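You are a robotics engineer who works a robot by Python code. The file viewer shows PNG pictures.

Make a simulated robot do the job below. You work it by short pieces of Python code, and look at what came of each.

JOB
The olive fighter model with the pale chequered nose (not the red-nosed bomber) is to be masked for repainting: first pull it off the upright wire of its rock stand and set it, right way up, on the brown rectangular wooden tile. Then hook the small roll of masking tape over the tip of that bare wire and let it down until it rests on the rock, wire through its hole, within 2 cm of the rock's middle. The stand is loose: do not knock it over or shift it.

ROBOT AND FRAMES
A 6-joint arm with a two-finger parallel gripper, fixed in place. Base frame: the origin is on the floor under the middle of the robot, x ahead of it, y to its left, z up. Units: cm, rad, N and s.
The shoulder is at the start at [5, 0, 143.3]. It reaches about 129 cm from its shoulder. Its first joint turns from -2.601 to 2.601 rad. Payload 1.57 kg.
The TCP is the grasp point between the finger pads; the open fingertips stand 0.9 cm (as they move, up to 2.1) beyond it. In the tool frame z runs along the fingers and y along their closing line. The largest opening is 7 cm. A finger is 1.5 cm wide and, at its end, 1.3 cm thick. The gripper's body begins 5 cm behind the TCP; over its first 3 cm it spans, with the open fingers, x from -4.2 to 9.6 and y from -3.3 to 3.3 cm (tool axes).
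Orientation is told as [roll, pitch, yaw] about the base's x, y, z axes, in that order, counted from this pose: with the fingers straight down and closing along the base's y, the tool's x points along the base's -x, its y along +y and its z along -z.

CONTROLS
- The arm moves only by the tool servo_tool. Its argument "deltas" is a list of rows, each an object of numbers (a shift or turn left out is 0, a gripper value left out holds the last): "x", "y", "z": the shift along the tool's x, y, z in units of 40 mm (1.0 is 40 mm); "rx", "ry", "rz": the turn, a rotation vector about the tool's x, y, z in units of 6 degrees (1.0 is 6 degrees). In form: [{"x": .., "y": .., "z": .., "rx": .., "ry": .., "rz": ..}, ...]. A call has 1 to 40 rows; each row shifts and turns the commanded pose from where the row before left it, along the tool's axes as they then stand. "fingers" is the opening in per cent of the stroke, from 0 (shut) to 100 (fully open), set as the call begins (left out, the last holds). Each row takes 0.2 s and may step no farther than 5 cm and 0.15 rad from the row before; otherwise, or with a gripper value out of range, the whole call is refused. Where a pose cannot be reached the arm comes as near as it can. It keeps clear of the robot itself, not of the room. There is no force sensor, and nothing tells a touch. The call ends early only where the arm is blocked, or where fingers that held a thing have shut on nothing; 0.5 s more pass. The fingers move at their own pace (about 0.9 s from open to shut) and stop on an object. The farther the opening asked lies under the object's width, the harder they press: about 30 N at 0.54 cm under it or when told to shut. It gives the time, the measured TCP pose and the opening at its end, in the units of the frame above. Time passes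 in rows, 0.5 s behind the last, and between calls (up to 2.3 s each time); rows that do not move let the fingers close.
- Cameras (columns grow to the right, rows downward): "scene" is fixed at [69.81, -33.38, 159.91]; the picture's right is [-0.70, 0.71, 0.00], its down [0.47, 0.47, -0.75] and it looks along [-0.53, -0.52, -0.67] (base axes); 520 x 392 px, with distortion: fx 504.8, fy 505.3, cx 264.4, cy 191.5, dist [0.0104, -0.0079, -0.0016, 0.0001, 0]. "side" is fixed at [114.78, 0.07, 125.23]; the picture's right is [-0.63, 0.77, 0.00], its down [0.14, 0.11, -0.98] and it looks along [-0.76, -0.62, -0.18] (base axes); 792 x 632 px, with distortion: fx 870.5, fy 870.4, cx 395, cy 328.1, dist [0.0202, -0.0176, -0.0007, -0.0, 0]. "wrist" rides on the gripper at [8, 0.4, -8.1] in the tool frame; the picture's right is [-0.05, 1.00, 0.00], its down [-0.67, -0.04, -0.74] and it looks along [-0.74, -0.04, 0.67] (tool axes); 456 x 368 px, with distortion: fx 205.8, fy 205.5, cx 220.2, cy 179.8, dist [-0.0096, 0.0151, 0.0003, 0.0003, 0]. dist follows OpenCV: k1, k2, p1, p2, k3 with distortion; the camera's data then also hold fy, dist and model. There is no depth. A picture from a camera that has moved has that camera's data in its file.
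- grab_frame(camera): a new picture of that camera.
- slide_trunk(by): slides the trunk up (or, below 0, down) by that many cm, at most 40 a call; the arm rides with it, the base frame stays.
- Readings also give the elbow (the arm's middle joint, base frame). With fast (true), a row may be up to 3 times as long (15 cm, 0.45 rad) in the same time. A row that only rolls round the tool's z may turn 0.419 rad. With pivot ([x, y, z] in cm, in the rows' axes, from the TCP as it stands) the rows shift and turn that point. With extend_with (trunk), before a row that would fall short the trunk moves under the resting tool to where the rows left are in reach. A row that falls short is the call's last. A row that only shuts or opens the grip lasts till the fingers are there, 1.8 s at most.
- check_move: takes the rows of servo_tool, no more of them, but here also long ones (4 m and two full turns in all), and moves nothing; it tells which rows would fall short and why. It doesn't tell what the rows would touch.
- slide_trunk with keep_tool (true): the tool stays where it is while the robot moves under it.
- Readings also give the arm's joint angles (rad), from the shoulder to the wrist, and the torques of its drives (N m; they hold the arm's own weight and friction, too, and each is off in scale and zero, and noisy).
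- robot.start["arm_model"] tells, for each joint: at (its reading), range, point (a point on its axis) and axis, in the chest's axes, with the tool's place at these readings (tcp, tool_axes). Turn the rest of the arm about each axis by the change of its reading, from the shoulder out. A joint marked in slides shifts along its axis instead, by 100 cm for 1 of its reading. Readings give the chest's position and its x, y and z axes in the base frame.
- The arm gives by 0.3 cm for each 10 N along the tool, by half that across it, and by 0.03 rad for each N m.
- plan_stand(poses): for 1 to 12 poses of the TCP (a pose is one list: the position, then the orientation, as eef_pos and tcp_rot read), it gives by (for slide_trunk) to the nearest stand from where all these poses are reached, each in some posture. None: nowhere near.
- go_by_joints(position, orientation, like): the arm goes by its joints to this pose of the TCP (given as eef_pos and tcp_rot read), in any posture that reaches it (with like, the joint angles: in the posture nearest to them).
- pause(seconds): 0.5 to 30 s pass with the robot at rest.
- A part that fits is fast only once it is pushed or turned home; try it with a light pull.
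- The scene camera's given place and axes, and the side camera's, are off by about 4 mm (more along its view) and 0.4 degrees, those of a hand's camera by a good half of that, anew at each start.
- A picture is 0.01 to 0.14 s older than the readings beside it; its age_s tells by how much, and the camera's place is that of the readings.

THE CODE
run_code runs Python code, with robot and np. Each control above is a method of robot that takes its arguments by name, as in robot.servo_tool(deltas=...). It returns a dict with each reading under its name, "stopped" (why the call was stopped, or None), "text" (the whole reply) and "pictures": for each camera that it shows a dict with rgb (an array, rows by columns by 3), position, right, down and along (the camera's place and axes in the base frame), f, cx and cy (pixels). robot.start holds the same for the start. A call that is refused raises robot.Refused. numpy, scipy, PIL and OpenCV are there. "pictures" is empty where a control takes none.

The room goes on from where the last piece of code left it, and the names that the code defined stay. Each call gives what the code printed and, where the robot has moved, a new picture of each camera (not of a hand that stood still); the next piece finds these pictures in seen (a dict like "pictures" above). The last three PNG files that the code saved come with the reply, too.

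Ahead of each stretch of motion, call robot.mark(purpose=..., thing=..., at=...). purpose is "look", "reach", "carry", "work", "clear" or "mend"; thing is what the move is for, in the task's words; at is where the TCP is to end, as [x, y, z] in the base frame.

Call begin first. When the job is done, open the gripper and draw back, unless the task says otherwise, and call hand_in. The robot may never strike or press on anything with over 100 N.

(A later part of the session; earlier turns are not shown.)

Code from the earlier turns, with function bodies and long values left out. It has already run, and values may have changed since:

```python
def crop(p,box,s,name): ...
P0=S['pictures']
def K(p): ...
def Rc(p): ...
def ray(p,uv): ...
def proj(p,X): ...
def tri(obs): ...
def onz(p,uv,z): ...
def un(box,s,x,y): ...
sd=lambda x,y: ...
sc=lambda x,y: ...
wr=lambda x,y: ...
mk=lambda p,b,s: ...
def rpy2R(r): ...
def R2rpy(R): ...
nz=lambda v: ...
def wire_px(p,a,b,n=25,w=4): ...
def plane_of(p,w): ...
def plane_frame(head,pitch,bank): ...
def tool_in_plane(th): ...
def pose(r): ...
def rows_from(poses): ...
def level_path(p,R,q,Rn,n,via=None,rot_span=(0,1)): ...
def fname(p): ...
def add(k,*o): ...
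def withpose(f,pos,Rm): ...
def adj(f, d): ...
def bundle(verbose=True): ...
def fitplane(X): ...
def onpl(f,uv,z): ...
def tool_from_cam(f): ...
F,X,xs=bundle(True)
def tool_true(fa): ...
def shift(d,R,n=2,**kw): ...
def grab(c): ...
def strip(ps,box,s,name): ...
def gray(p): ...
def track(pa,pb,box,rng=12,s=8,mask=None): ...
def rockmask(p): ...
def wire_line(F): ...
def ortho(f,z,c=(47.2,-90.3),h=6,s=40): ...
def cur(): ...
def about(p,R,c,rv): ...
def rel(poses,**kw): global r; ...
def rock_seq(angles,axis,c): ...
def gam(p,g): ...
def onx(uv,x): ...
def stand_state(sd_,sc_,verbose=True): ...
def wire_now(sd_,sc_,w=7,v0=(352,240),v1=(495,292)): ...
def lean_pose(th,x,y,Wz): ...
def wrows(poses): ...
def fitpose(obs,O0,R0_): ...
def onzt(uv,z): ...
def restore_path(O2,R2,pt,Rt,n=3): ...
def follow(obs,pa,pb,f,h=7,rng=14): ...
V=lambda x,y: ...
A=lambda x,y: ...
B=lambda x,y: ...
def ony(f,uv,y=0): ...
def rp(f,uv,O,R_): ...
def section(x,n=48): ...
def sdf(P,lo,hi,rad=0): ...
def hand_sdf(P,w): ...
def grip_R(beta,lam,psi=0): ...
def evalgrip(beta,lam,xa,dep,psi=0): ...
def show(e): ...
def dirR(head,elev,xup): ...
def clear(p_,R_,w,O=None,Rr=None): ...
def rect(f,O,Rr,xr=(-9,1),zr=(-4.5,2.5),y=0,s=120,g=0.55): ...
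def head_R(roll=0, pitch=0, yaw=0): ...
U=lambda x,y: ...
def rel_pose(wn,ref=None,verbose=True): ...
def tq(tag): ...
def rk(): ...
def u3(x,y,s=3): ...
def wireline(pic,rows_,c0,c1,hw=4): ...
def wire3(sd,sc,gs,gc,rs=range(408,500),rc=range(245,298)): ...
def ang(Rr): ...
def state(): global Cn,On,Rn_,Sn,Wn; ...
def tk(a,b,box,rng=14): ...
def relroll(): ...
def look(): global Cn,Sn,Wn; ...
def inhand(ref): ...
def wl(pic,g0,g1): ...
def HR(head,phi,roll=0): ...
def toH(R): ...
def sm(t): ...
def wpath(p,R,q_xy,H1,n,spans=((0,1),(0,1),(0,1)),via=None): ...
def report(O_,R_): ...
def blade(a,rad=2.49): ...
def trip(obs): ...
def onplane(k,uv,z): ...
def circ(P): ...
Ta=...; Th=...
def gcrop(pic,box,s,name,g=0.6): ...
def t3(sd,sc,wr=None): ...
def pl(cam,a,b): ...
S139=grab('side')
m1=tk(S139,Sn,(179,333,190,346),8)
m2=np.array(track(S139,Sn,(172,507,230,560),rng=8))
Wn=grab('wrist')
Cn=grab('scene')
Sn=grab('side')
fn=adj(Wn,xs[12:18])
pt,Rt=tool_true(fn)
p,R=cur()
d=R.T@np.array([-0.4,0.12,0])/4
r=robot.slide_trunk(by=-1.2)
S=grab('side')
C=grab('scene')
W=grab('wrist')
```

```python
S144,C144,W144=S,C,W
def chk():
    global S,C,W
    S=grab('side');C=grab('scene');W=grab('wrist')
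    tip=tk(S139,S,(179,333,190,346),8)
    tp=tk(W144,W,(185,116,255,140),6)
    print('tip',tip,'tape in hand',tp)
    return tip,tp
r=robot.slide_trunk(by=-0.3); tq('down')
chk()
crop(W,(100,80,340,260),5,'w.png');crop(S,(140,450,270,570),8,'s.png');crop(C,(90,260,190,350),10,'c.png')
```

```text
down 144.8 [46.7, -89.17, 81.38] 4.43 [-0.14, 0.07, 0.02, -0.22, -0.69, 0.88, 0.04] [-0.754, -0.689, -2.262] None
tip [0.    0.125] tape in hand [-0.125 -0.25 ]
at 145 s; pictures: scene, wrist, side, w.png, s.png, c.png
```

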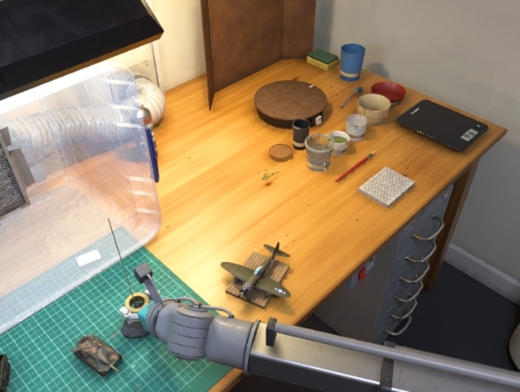

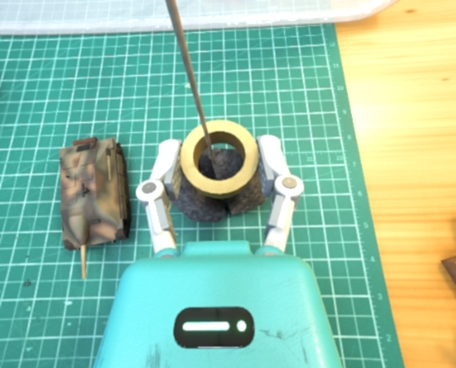

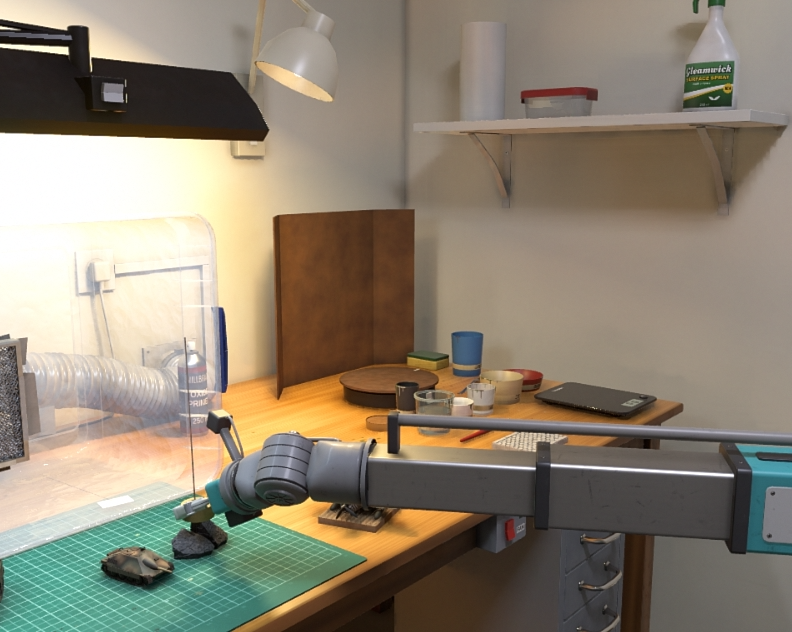

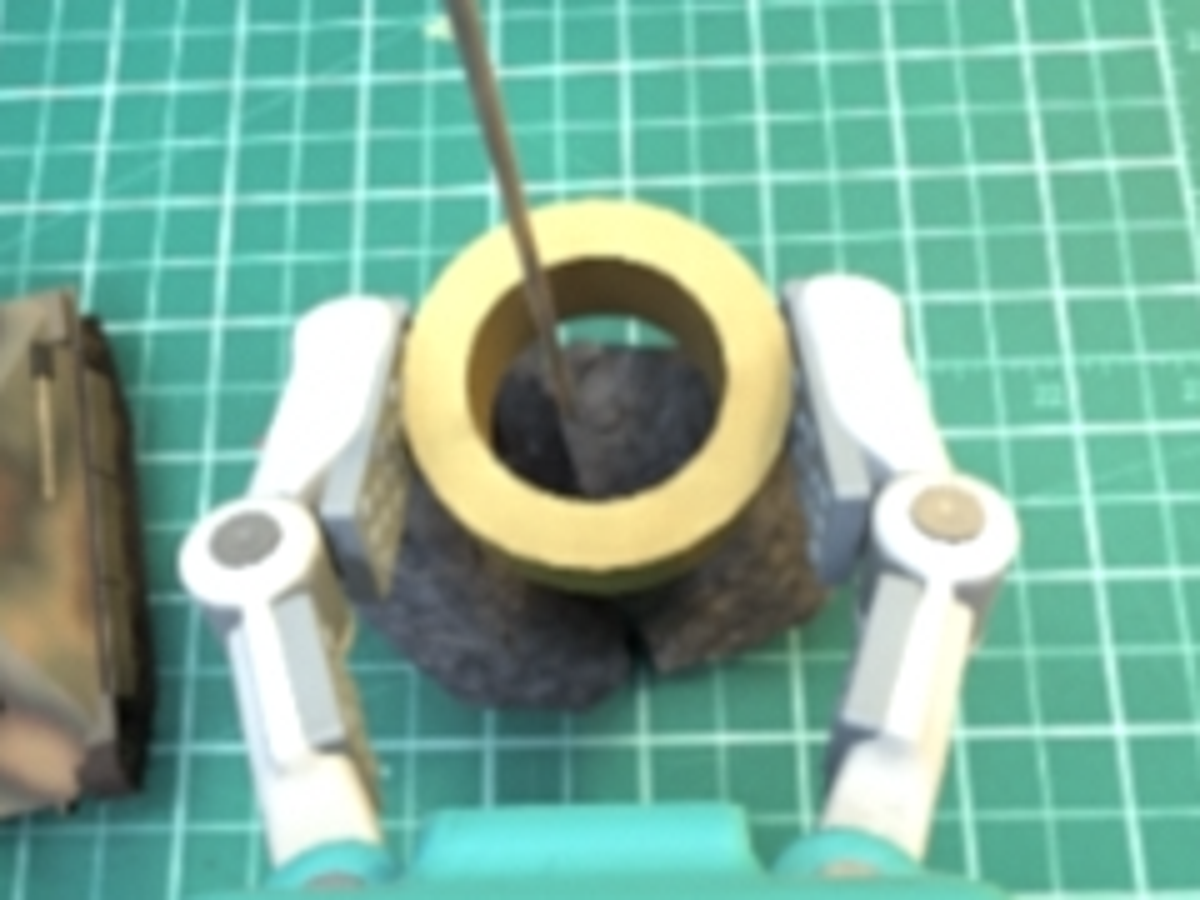

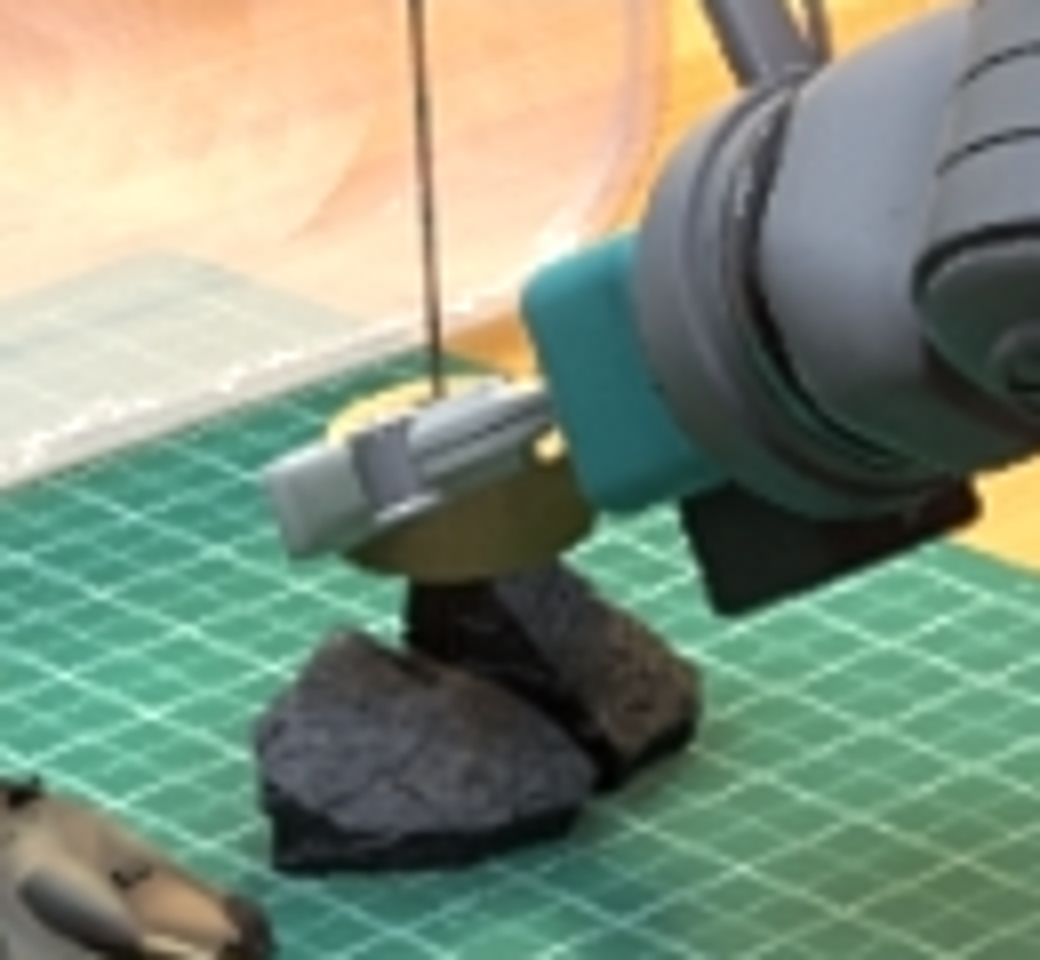

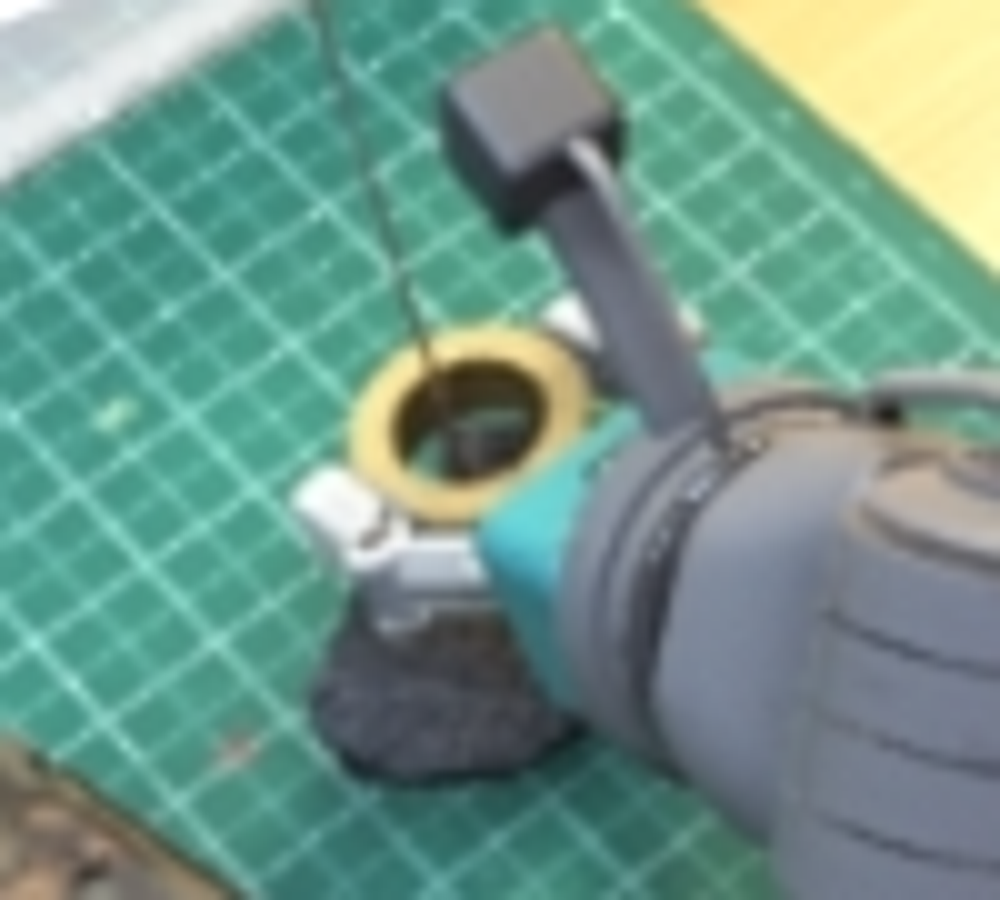

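```python
for i in range(4):
    g=robot.grab_frame(camera='wrist'); print({k:v for k,v in g.items() if k not in('pictures','text')})
```

```text
{'stopped': None, 'taken': ''}
{'stopped': None, 'taken': ''}
{'stopped': None, 'taken': ''}
{'stopped': None, 'taken': ''}
at 145 s; pictures: none, as the robot has not moved
```

```python
S145,C145,W145=S,C,W
r=robot.slide_trunk(by=-0.3); tq('down')
chk()
print('hand px side', tk(S145,S,(172,500,196,521),6), 'prev', tk(S144,S145,(172,500,196,521),6), 'beam', tk(S145,S,(525,435,565,530),6), tk(S144,S145,(525,435,565,530),6))
crop(W,(100,80,340,260),5,'w.png');crop(S,(140,450,270,570),8,'s.png');crop(C,(90,260,190,350),10,'c.png')
```

```text
down 145.6 [46.6, -89.26, 81.11] 4.43 [-1.03, 0.1, 0.11, 0.1, -0.29, 0.75, 0.08] [-0.757, -0.689, -2.262] None
tip [0.    0.125] tape in hand [-0.5    0.125]
hand px side [0.375 2.125] prev [0.25  1.375] beam [-0.125  3.   ] [-0.125  1.625]
at 146 s; pictures: scene, wrist, side, w.png, s.png, c.png
```

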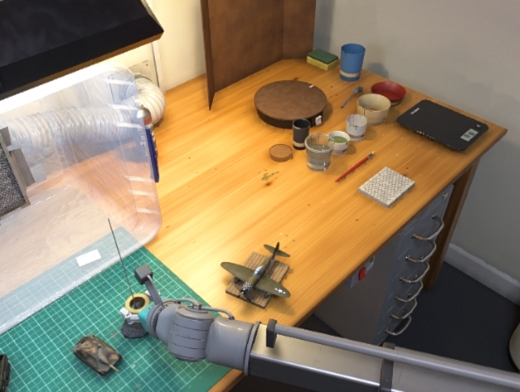

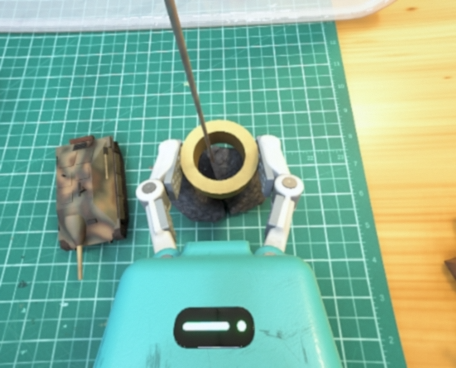

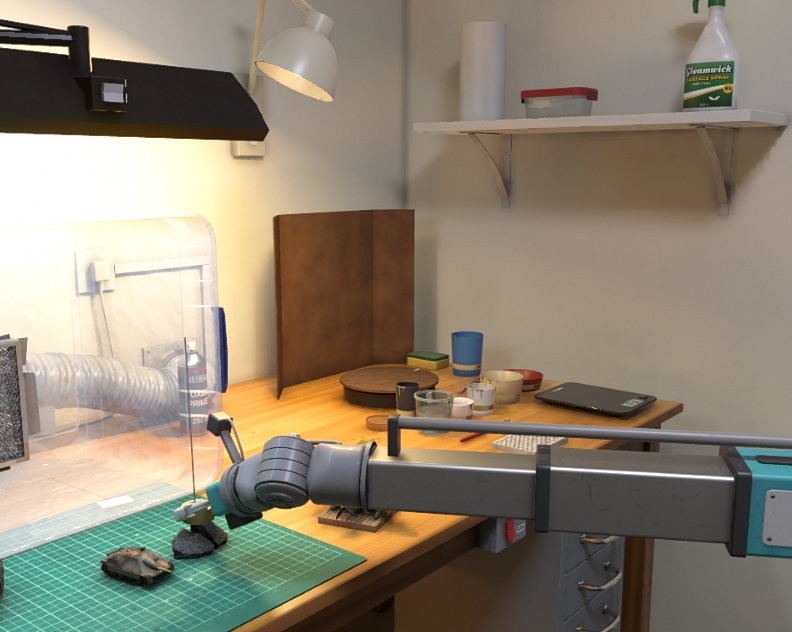

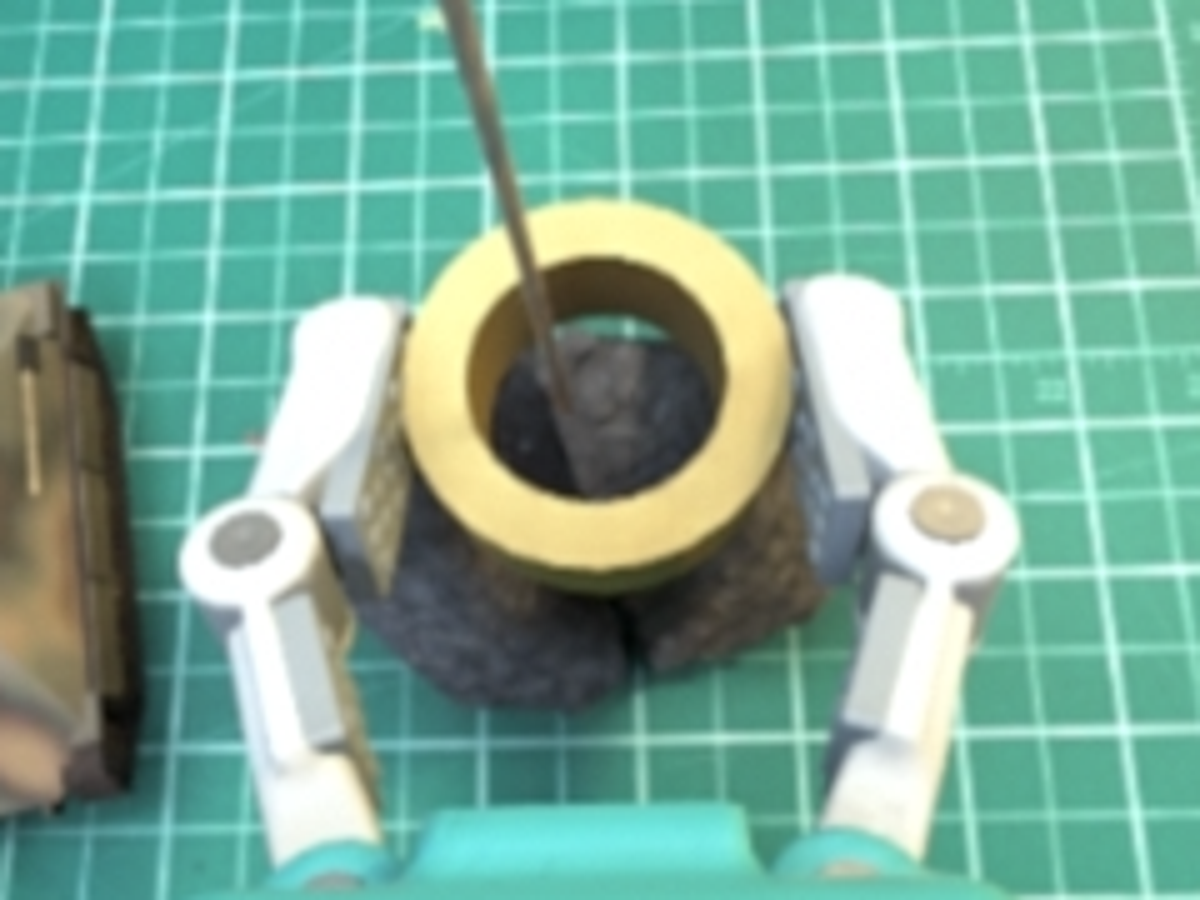

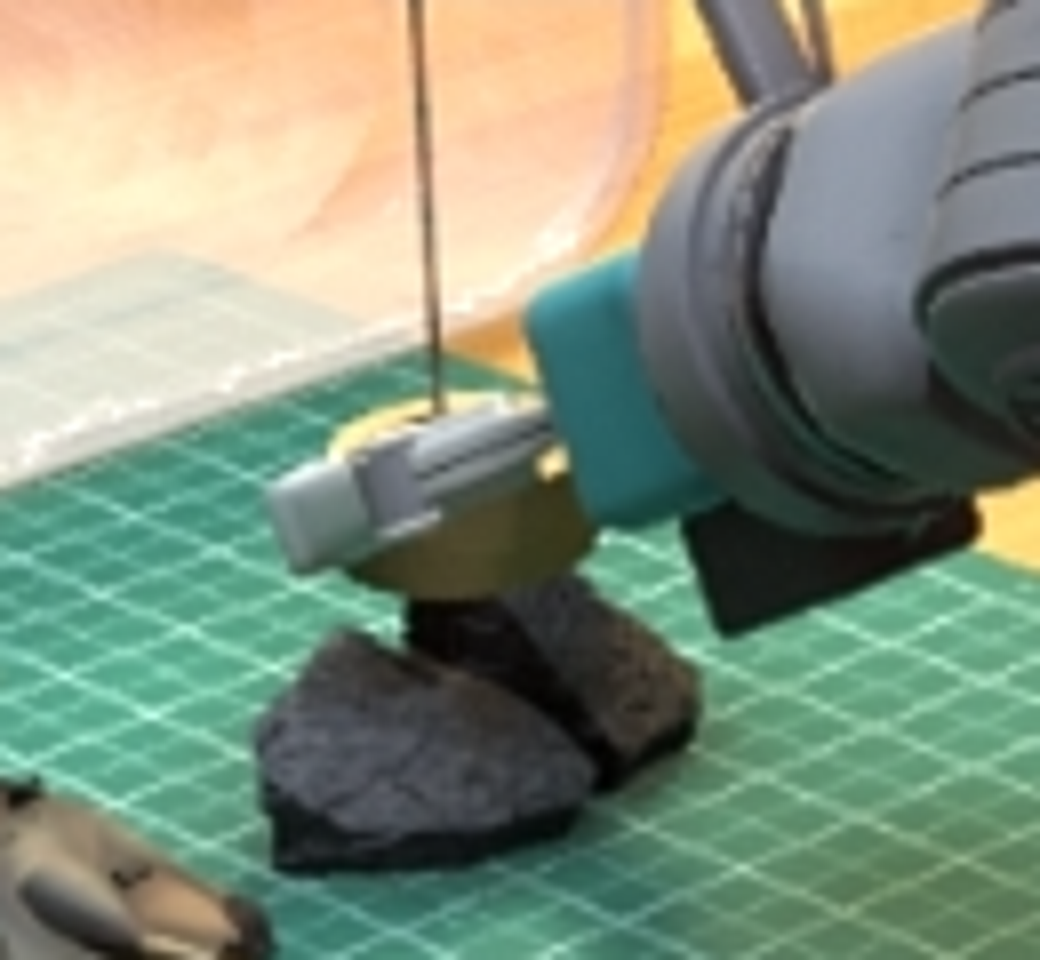

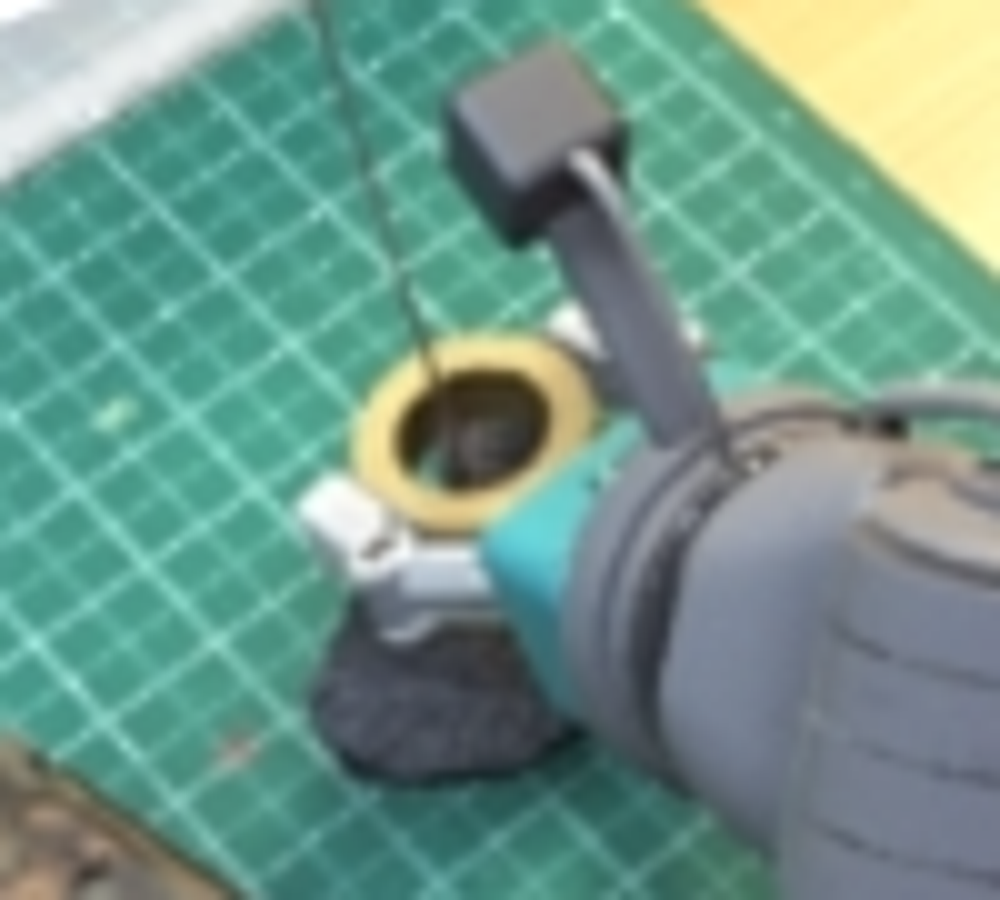

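```python
S146,C146,W146=S,C,W
robot.mark(purpose='clear',thing='small roll of masking tape',at=[46.7,-80.5,93.0])
r=robot.servo_tool(deltas=[{}],fingers=92); tq('open')
chk()
crop(W,(100,80,340,260),5,'w.png');crop(S,(140,450,270,570),8,'s.png');crop(C,(90,260,190,350),10,'c.png')
```

```text
open 146.3 [46.61, -89.26, 81.09] 6.47 [0.26, 0.05, 0.06, 0.25, -0.54, 0.78, -0.01] [-0.756, -0.688, -2.262] None
tip [0.    0.125] tape in hand [0.625 6.   ]
at 146 s; pictures: scene, wrist, side, w.png, s.png, c.png
```

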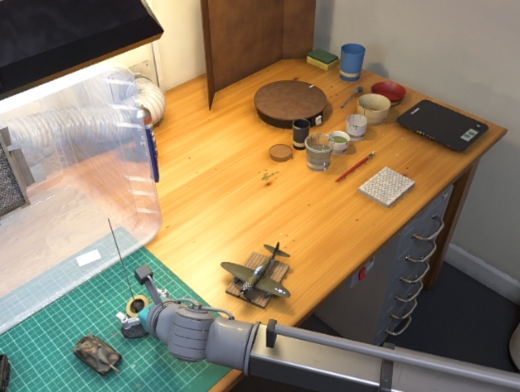

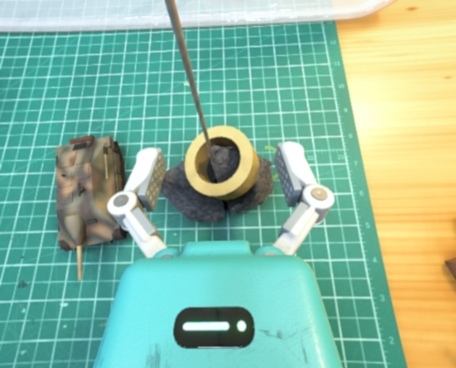

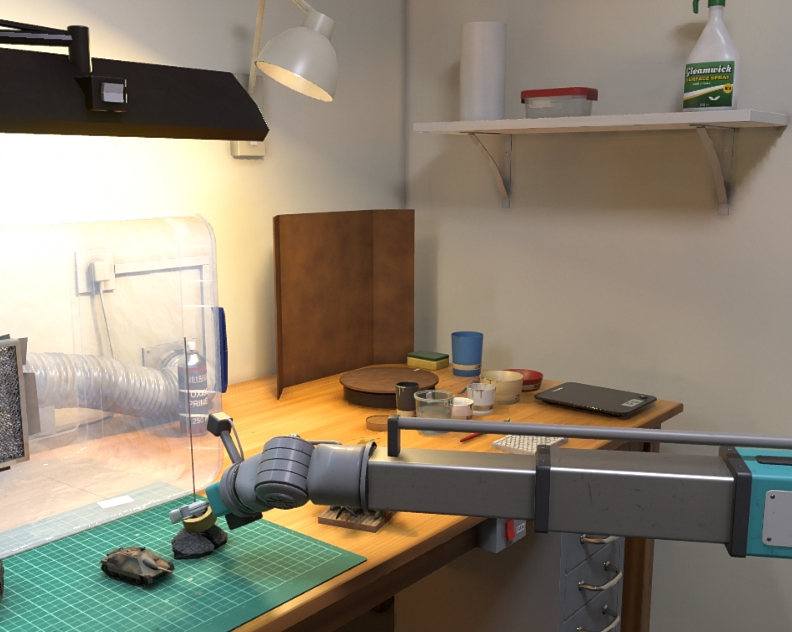

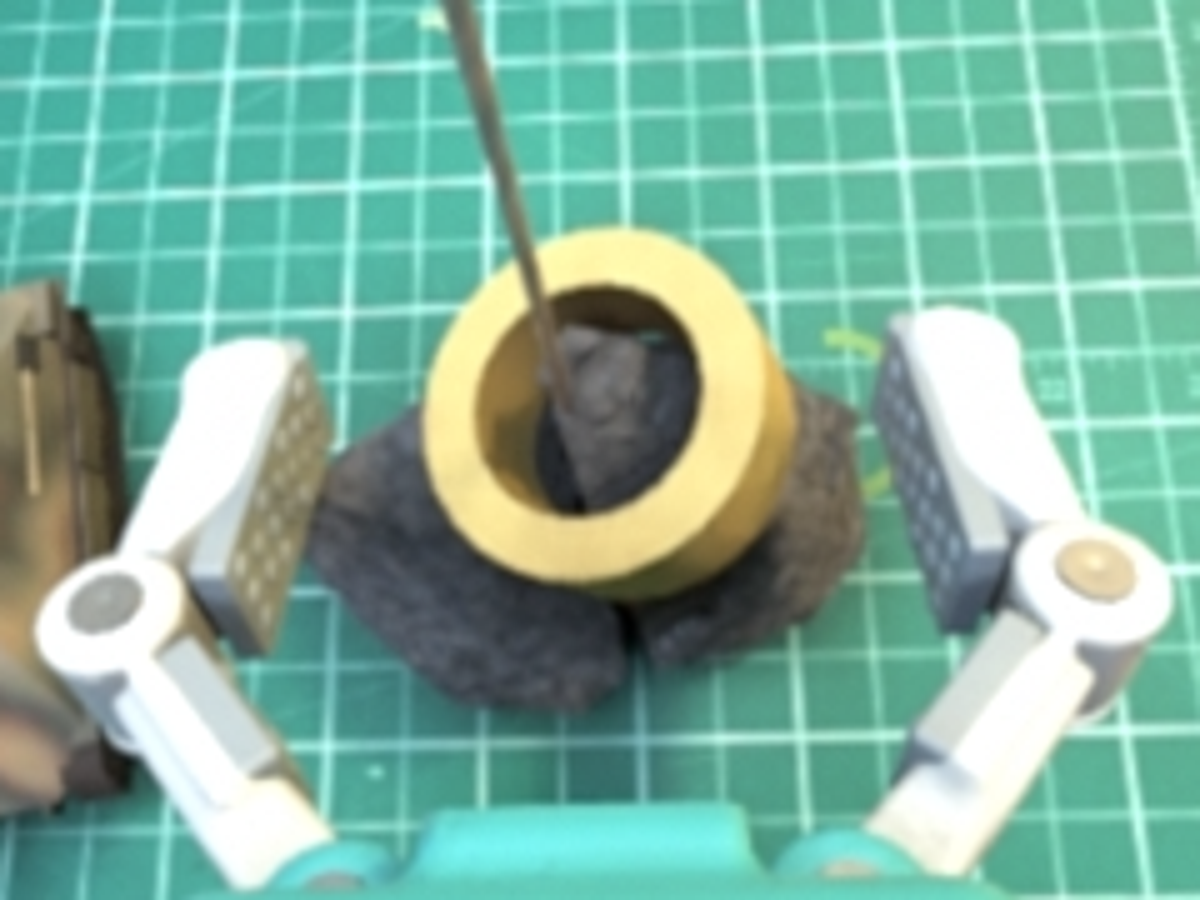

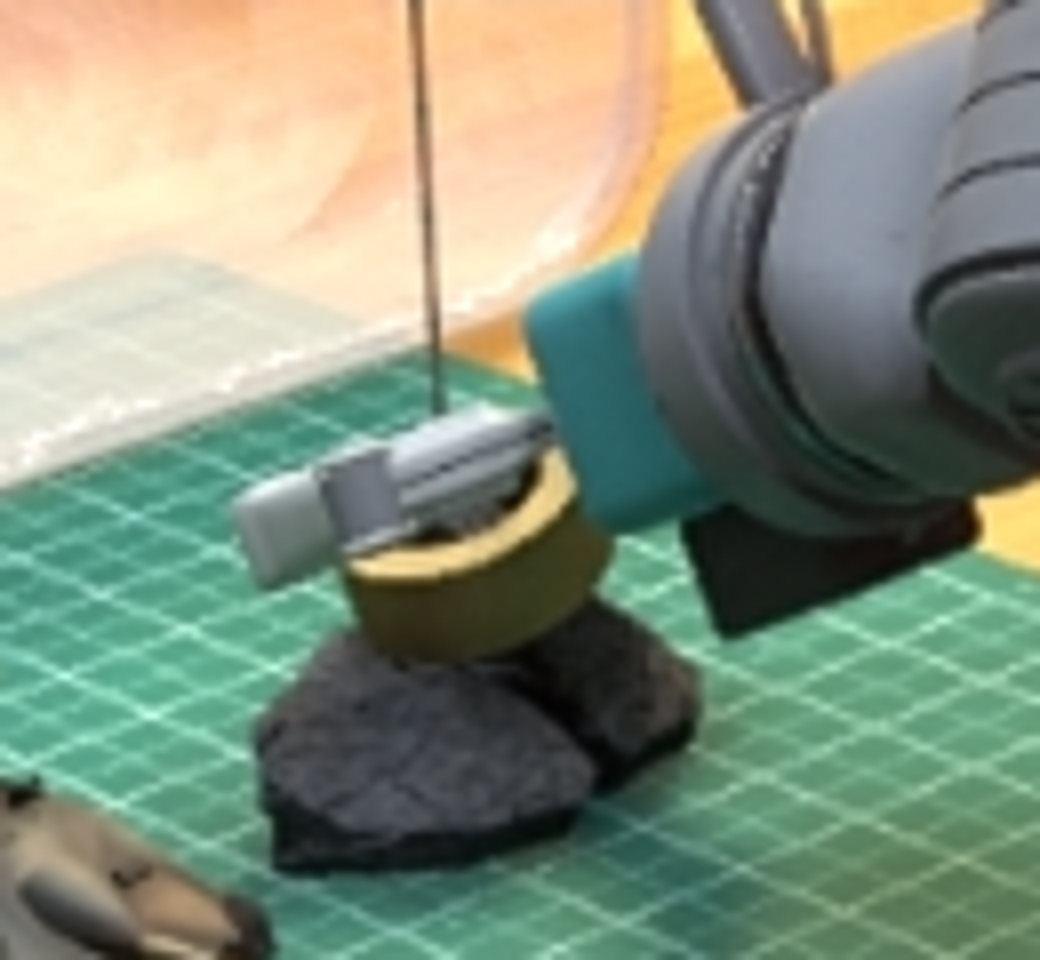

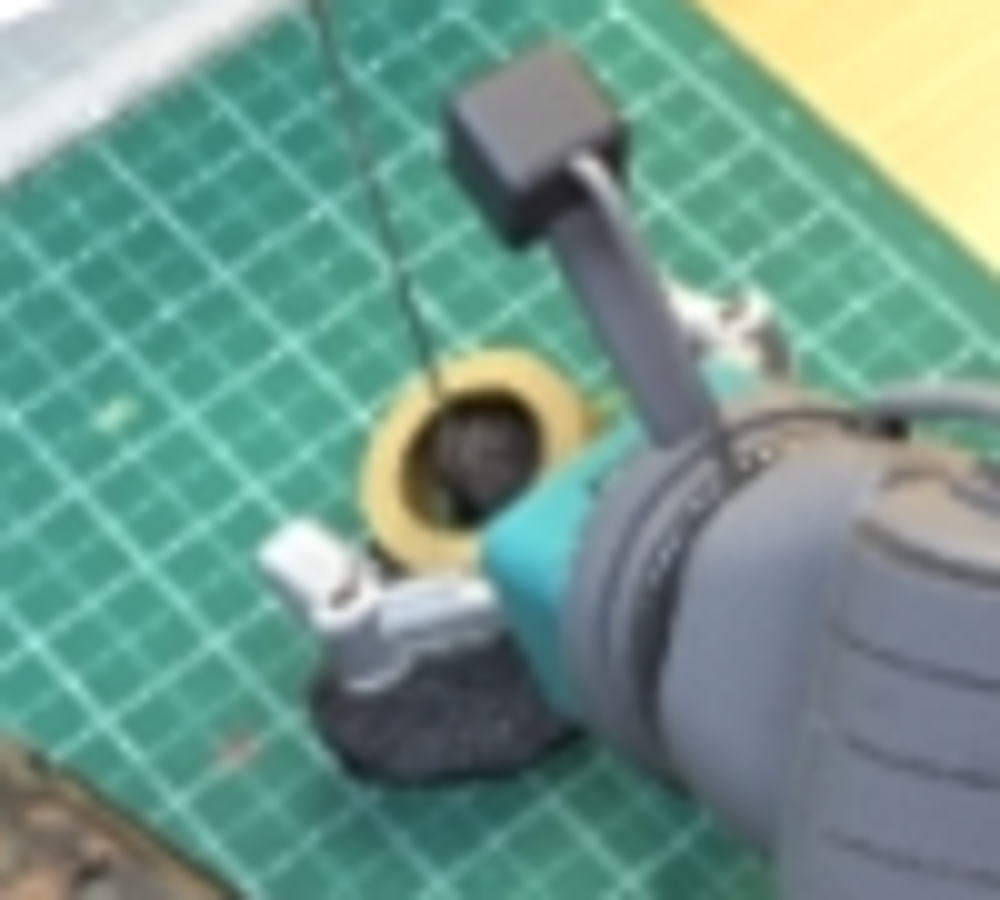

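```python
S147,C147,W147=S,C,W
p,R=cur()
rows=[]
for s in (1.0,2.0,2.5,2.3,1.0):
    d=R.T@np.array([0,s,0])/4
    rows.append(dict(x=d[0],y=d[1],z=d[2]))
ck=robot.check_move(deltas=rows); print(ck['text'])
r=robot.servo_tool(deltas=rows,fingers=100); tq('back')
r=robot.slide_trunk(by=12); tq('up')
chk(); rk()
crop(W,(130,50,310,200),6,'w.png');crop(S,(140,450,270,570),8,'s.png');crop(C,(90,260,190,350),10,'c.png')
```

```text
every row is in reach
back 147.7 [46.68, -80.46, 80.94] 6.96 [0.33, 0.07, 0.38, 0.29, -0.57, 0.7, -0.05] [-0.799, -0.728, -2.199] None
up 149.4 [46.75, -80.38, 93.11] 6.96 [0.56, 0.06, -0.2, -0.21, -0.53, 0.63, -0.04] [-0.798, -0.73, -2.199] None
tip [0.    0.125] tape in hand [ 1.5 -6. ]
   rock px [3.625 2.5  ]
at 149 s; pictures: scene, wrist, side, w.png, s.png, c.png
```

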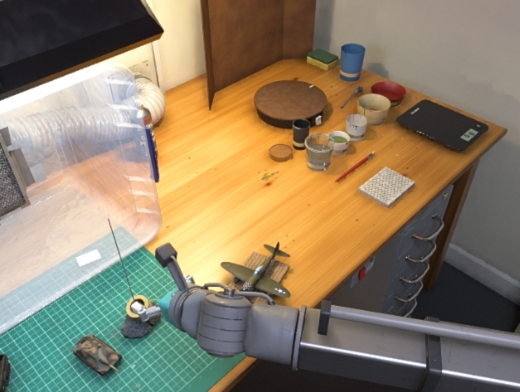

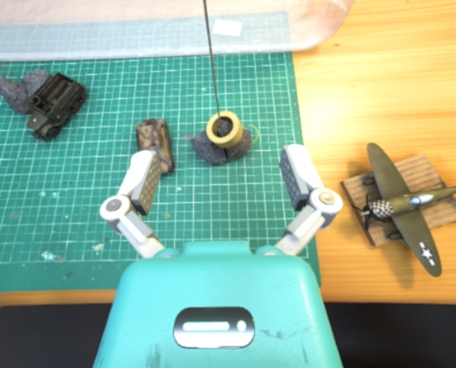

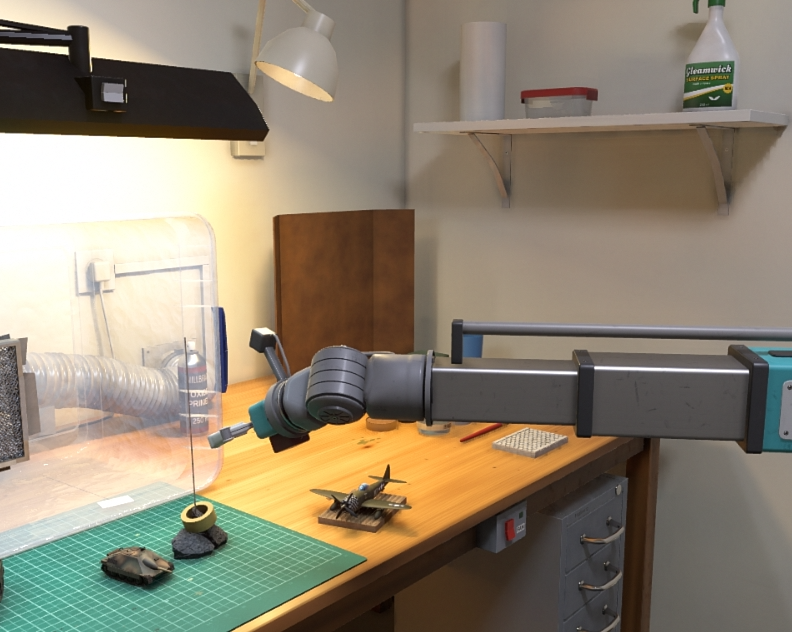

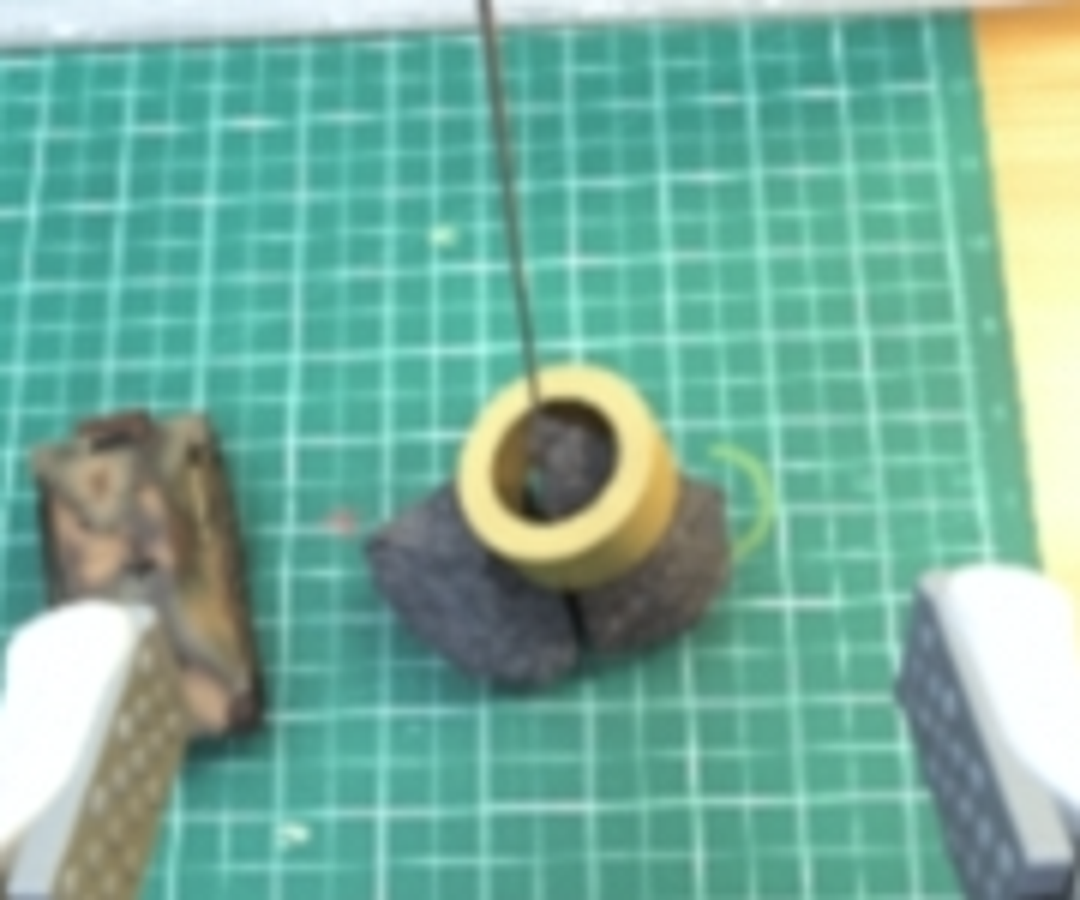

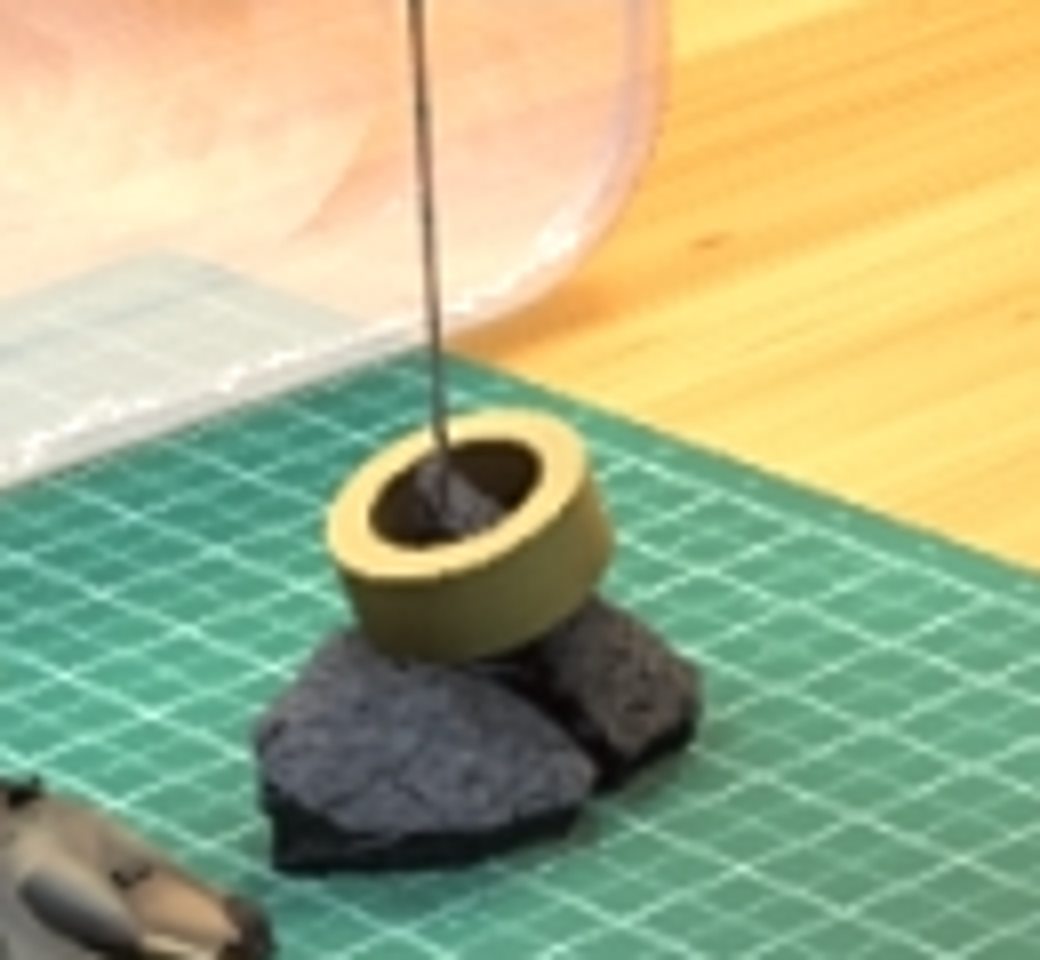

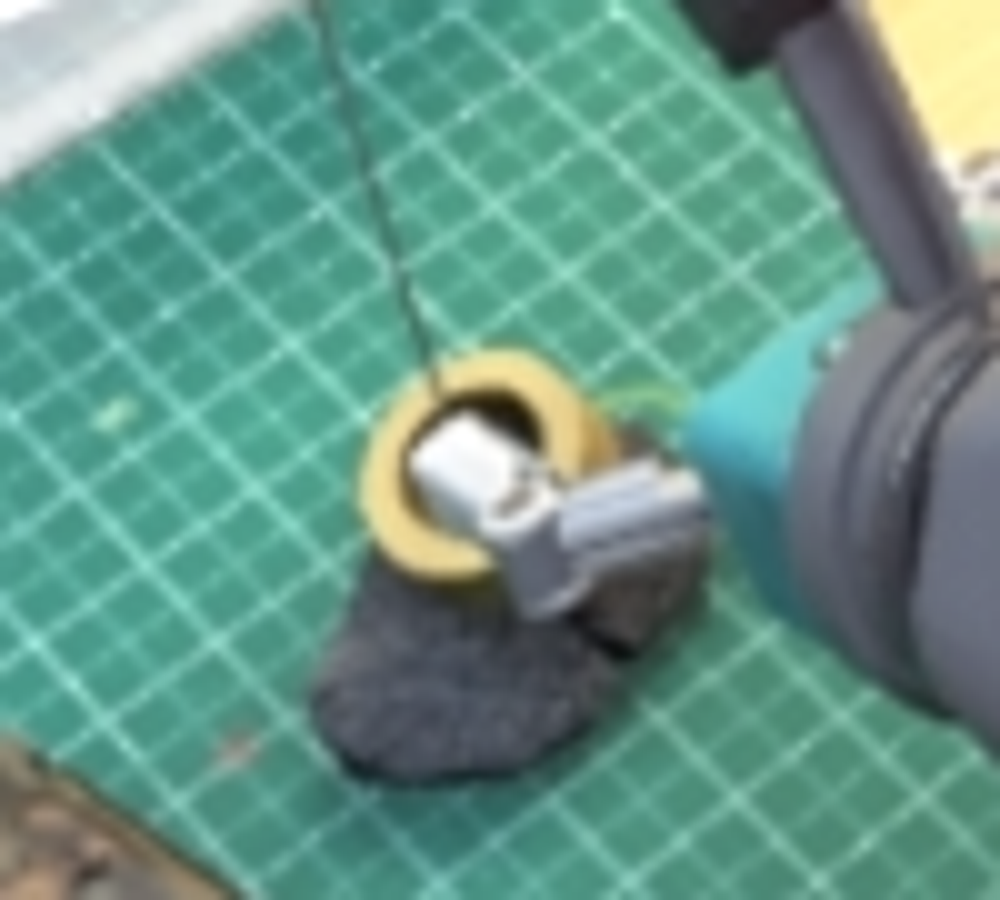

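```python
uS=un((140,450),8,457,493) if False else (140+457/8-0.5,450+493/8-0.5)
uC=(90+474/10-0.5,260+465/10-0.5)
uW=(130+555/6-0.5,50+462/6-0.5)
Wc=adj(W,xs[12:18])
print(tri([(F['side'],uS),(F['scene'],uC),(Wc,uW)]))
print('tape since release', tk(S147,S,(183,522,215,534),6))
strip([P0['side'],S],(0,300,792,632),1,'cmp_s.png')
strip([P0['scene'],C],(0,0,520,392),2,'cmp_c.png')
strip([S],(290,445,430,545),7,'f.png')
```

```text
(array([ 46.8859798 , -90.04219448,  80.20662877]), [array([0.2, 0.3]), array([ 0.2, -0.3]), array([-0.7, -0.1])])
tape since release [-0.375  0.   ]
at 149 s; pictures: cmp_s.png, f.png
```

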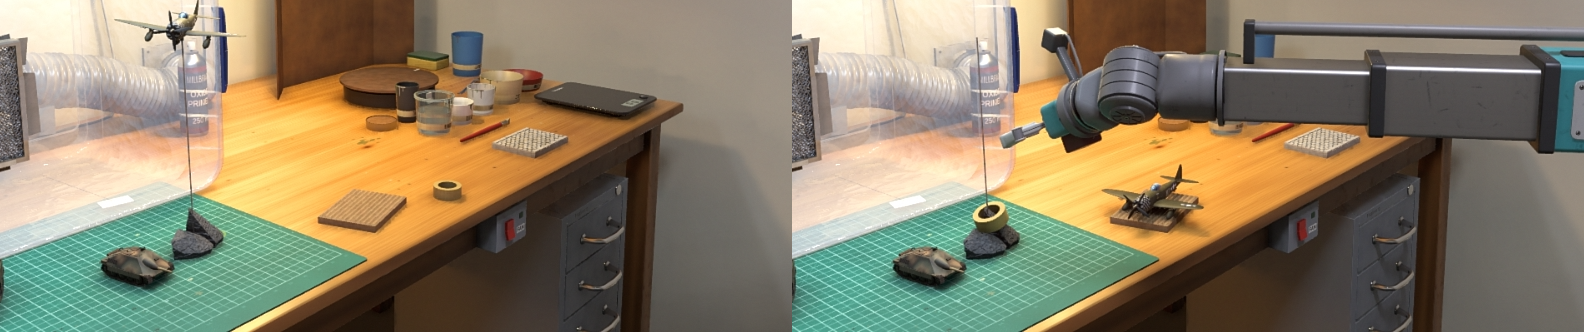

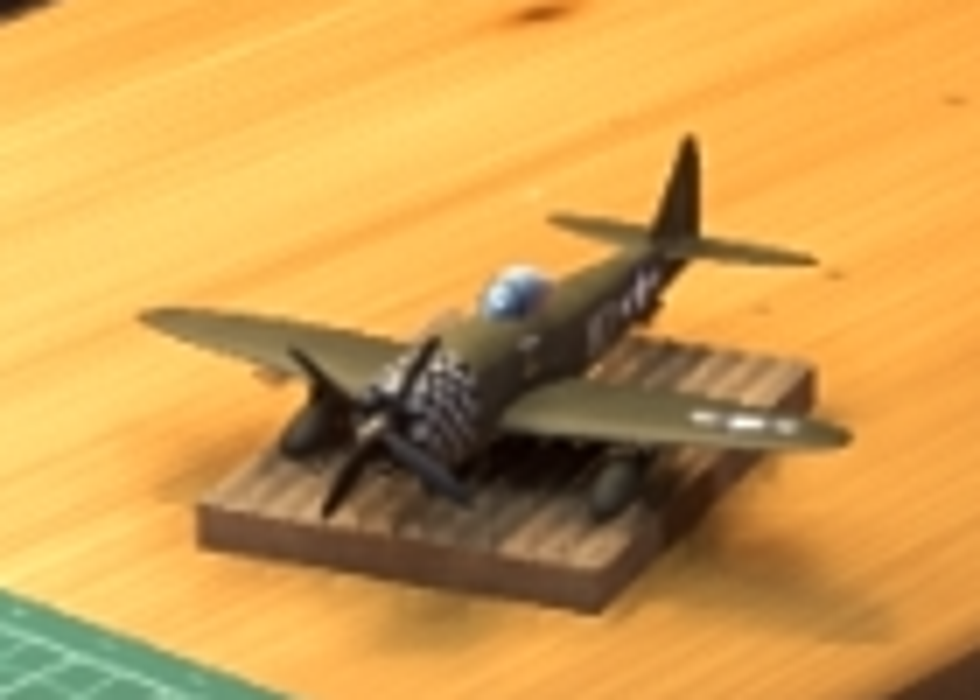

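Request:
hand_in()

```text
Handed in.
```

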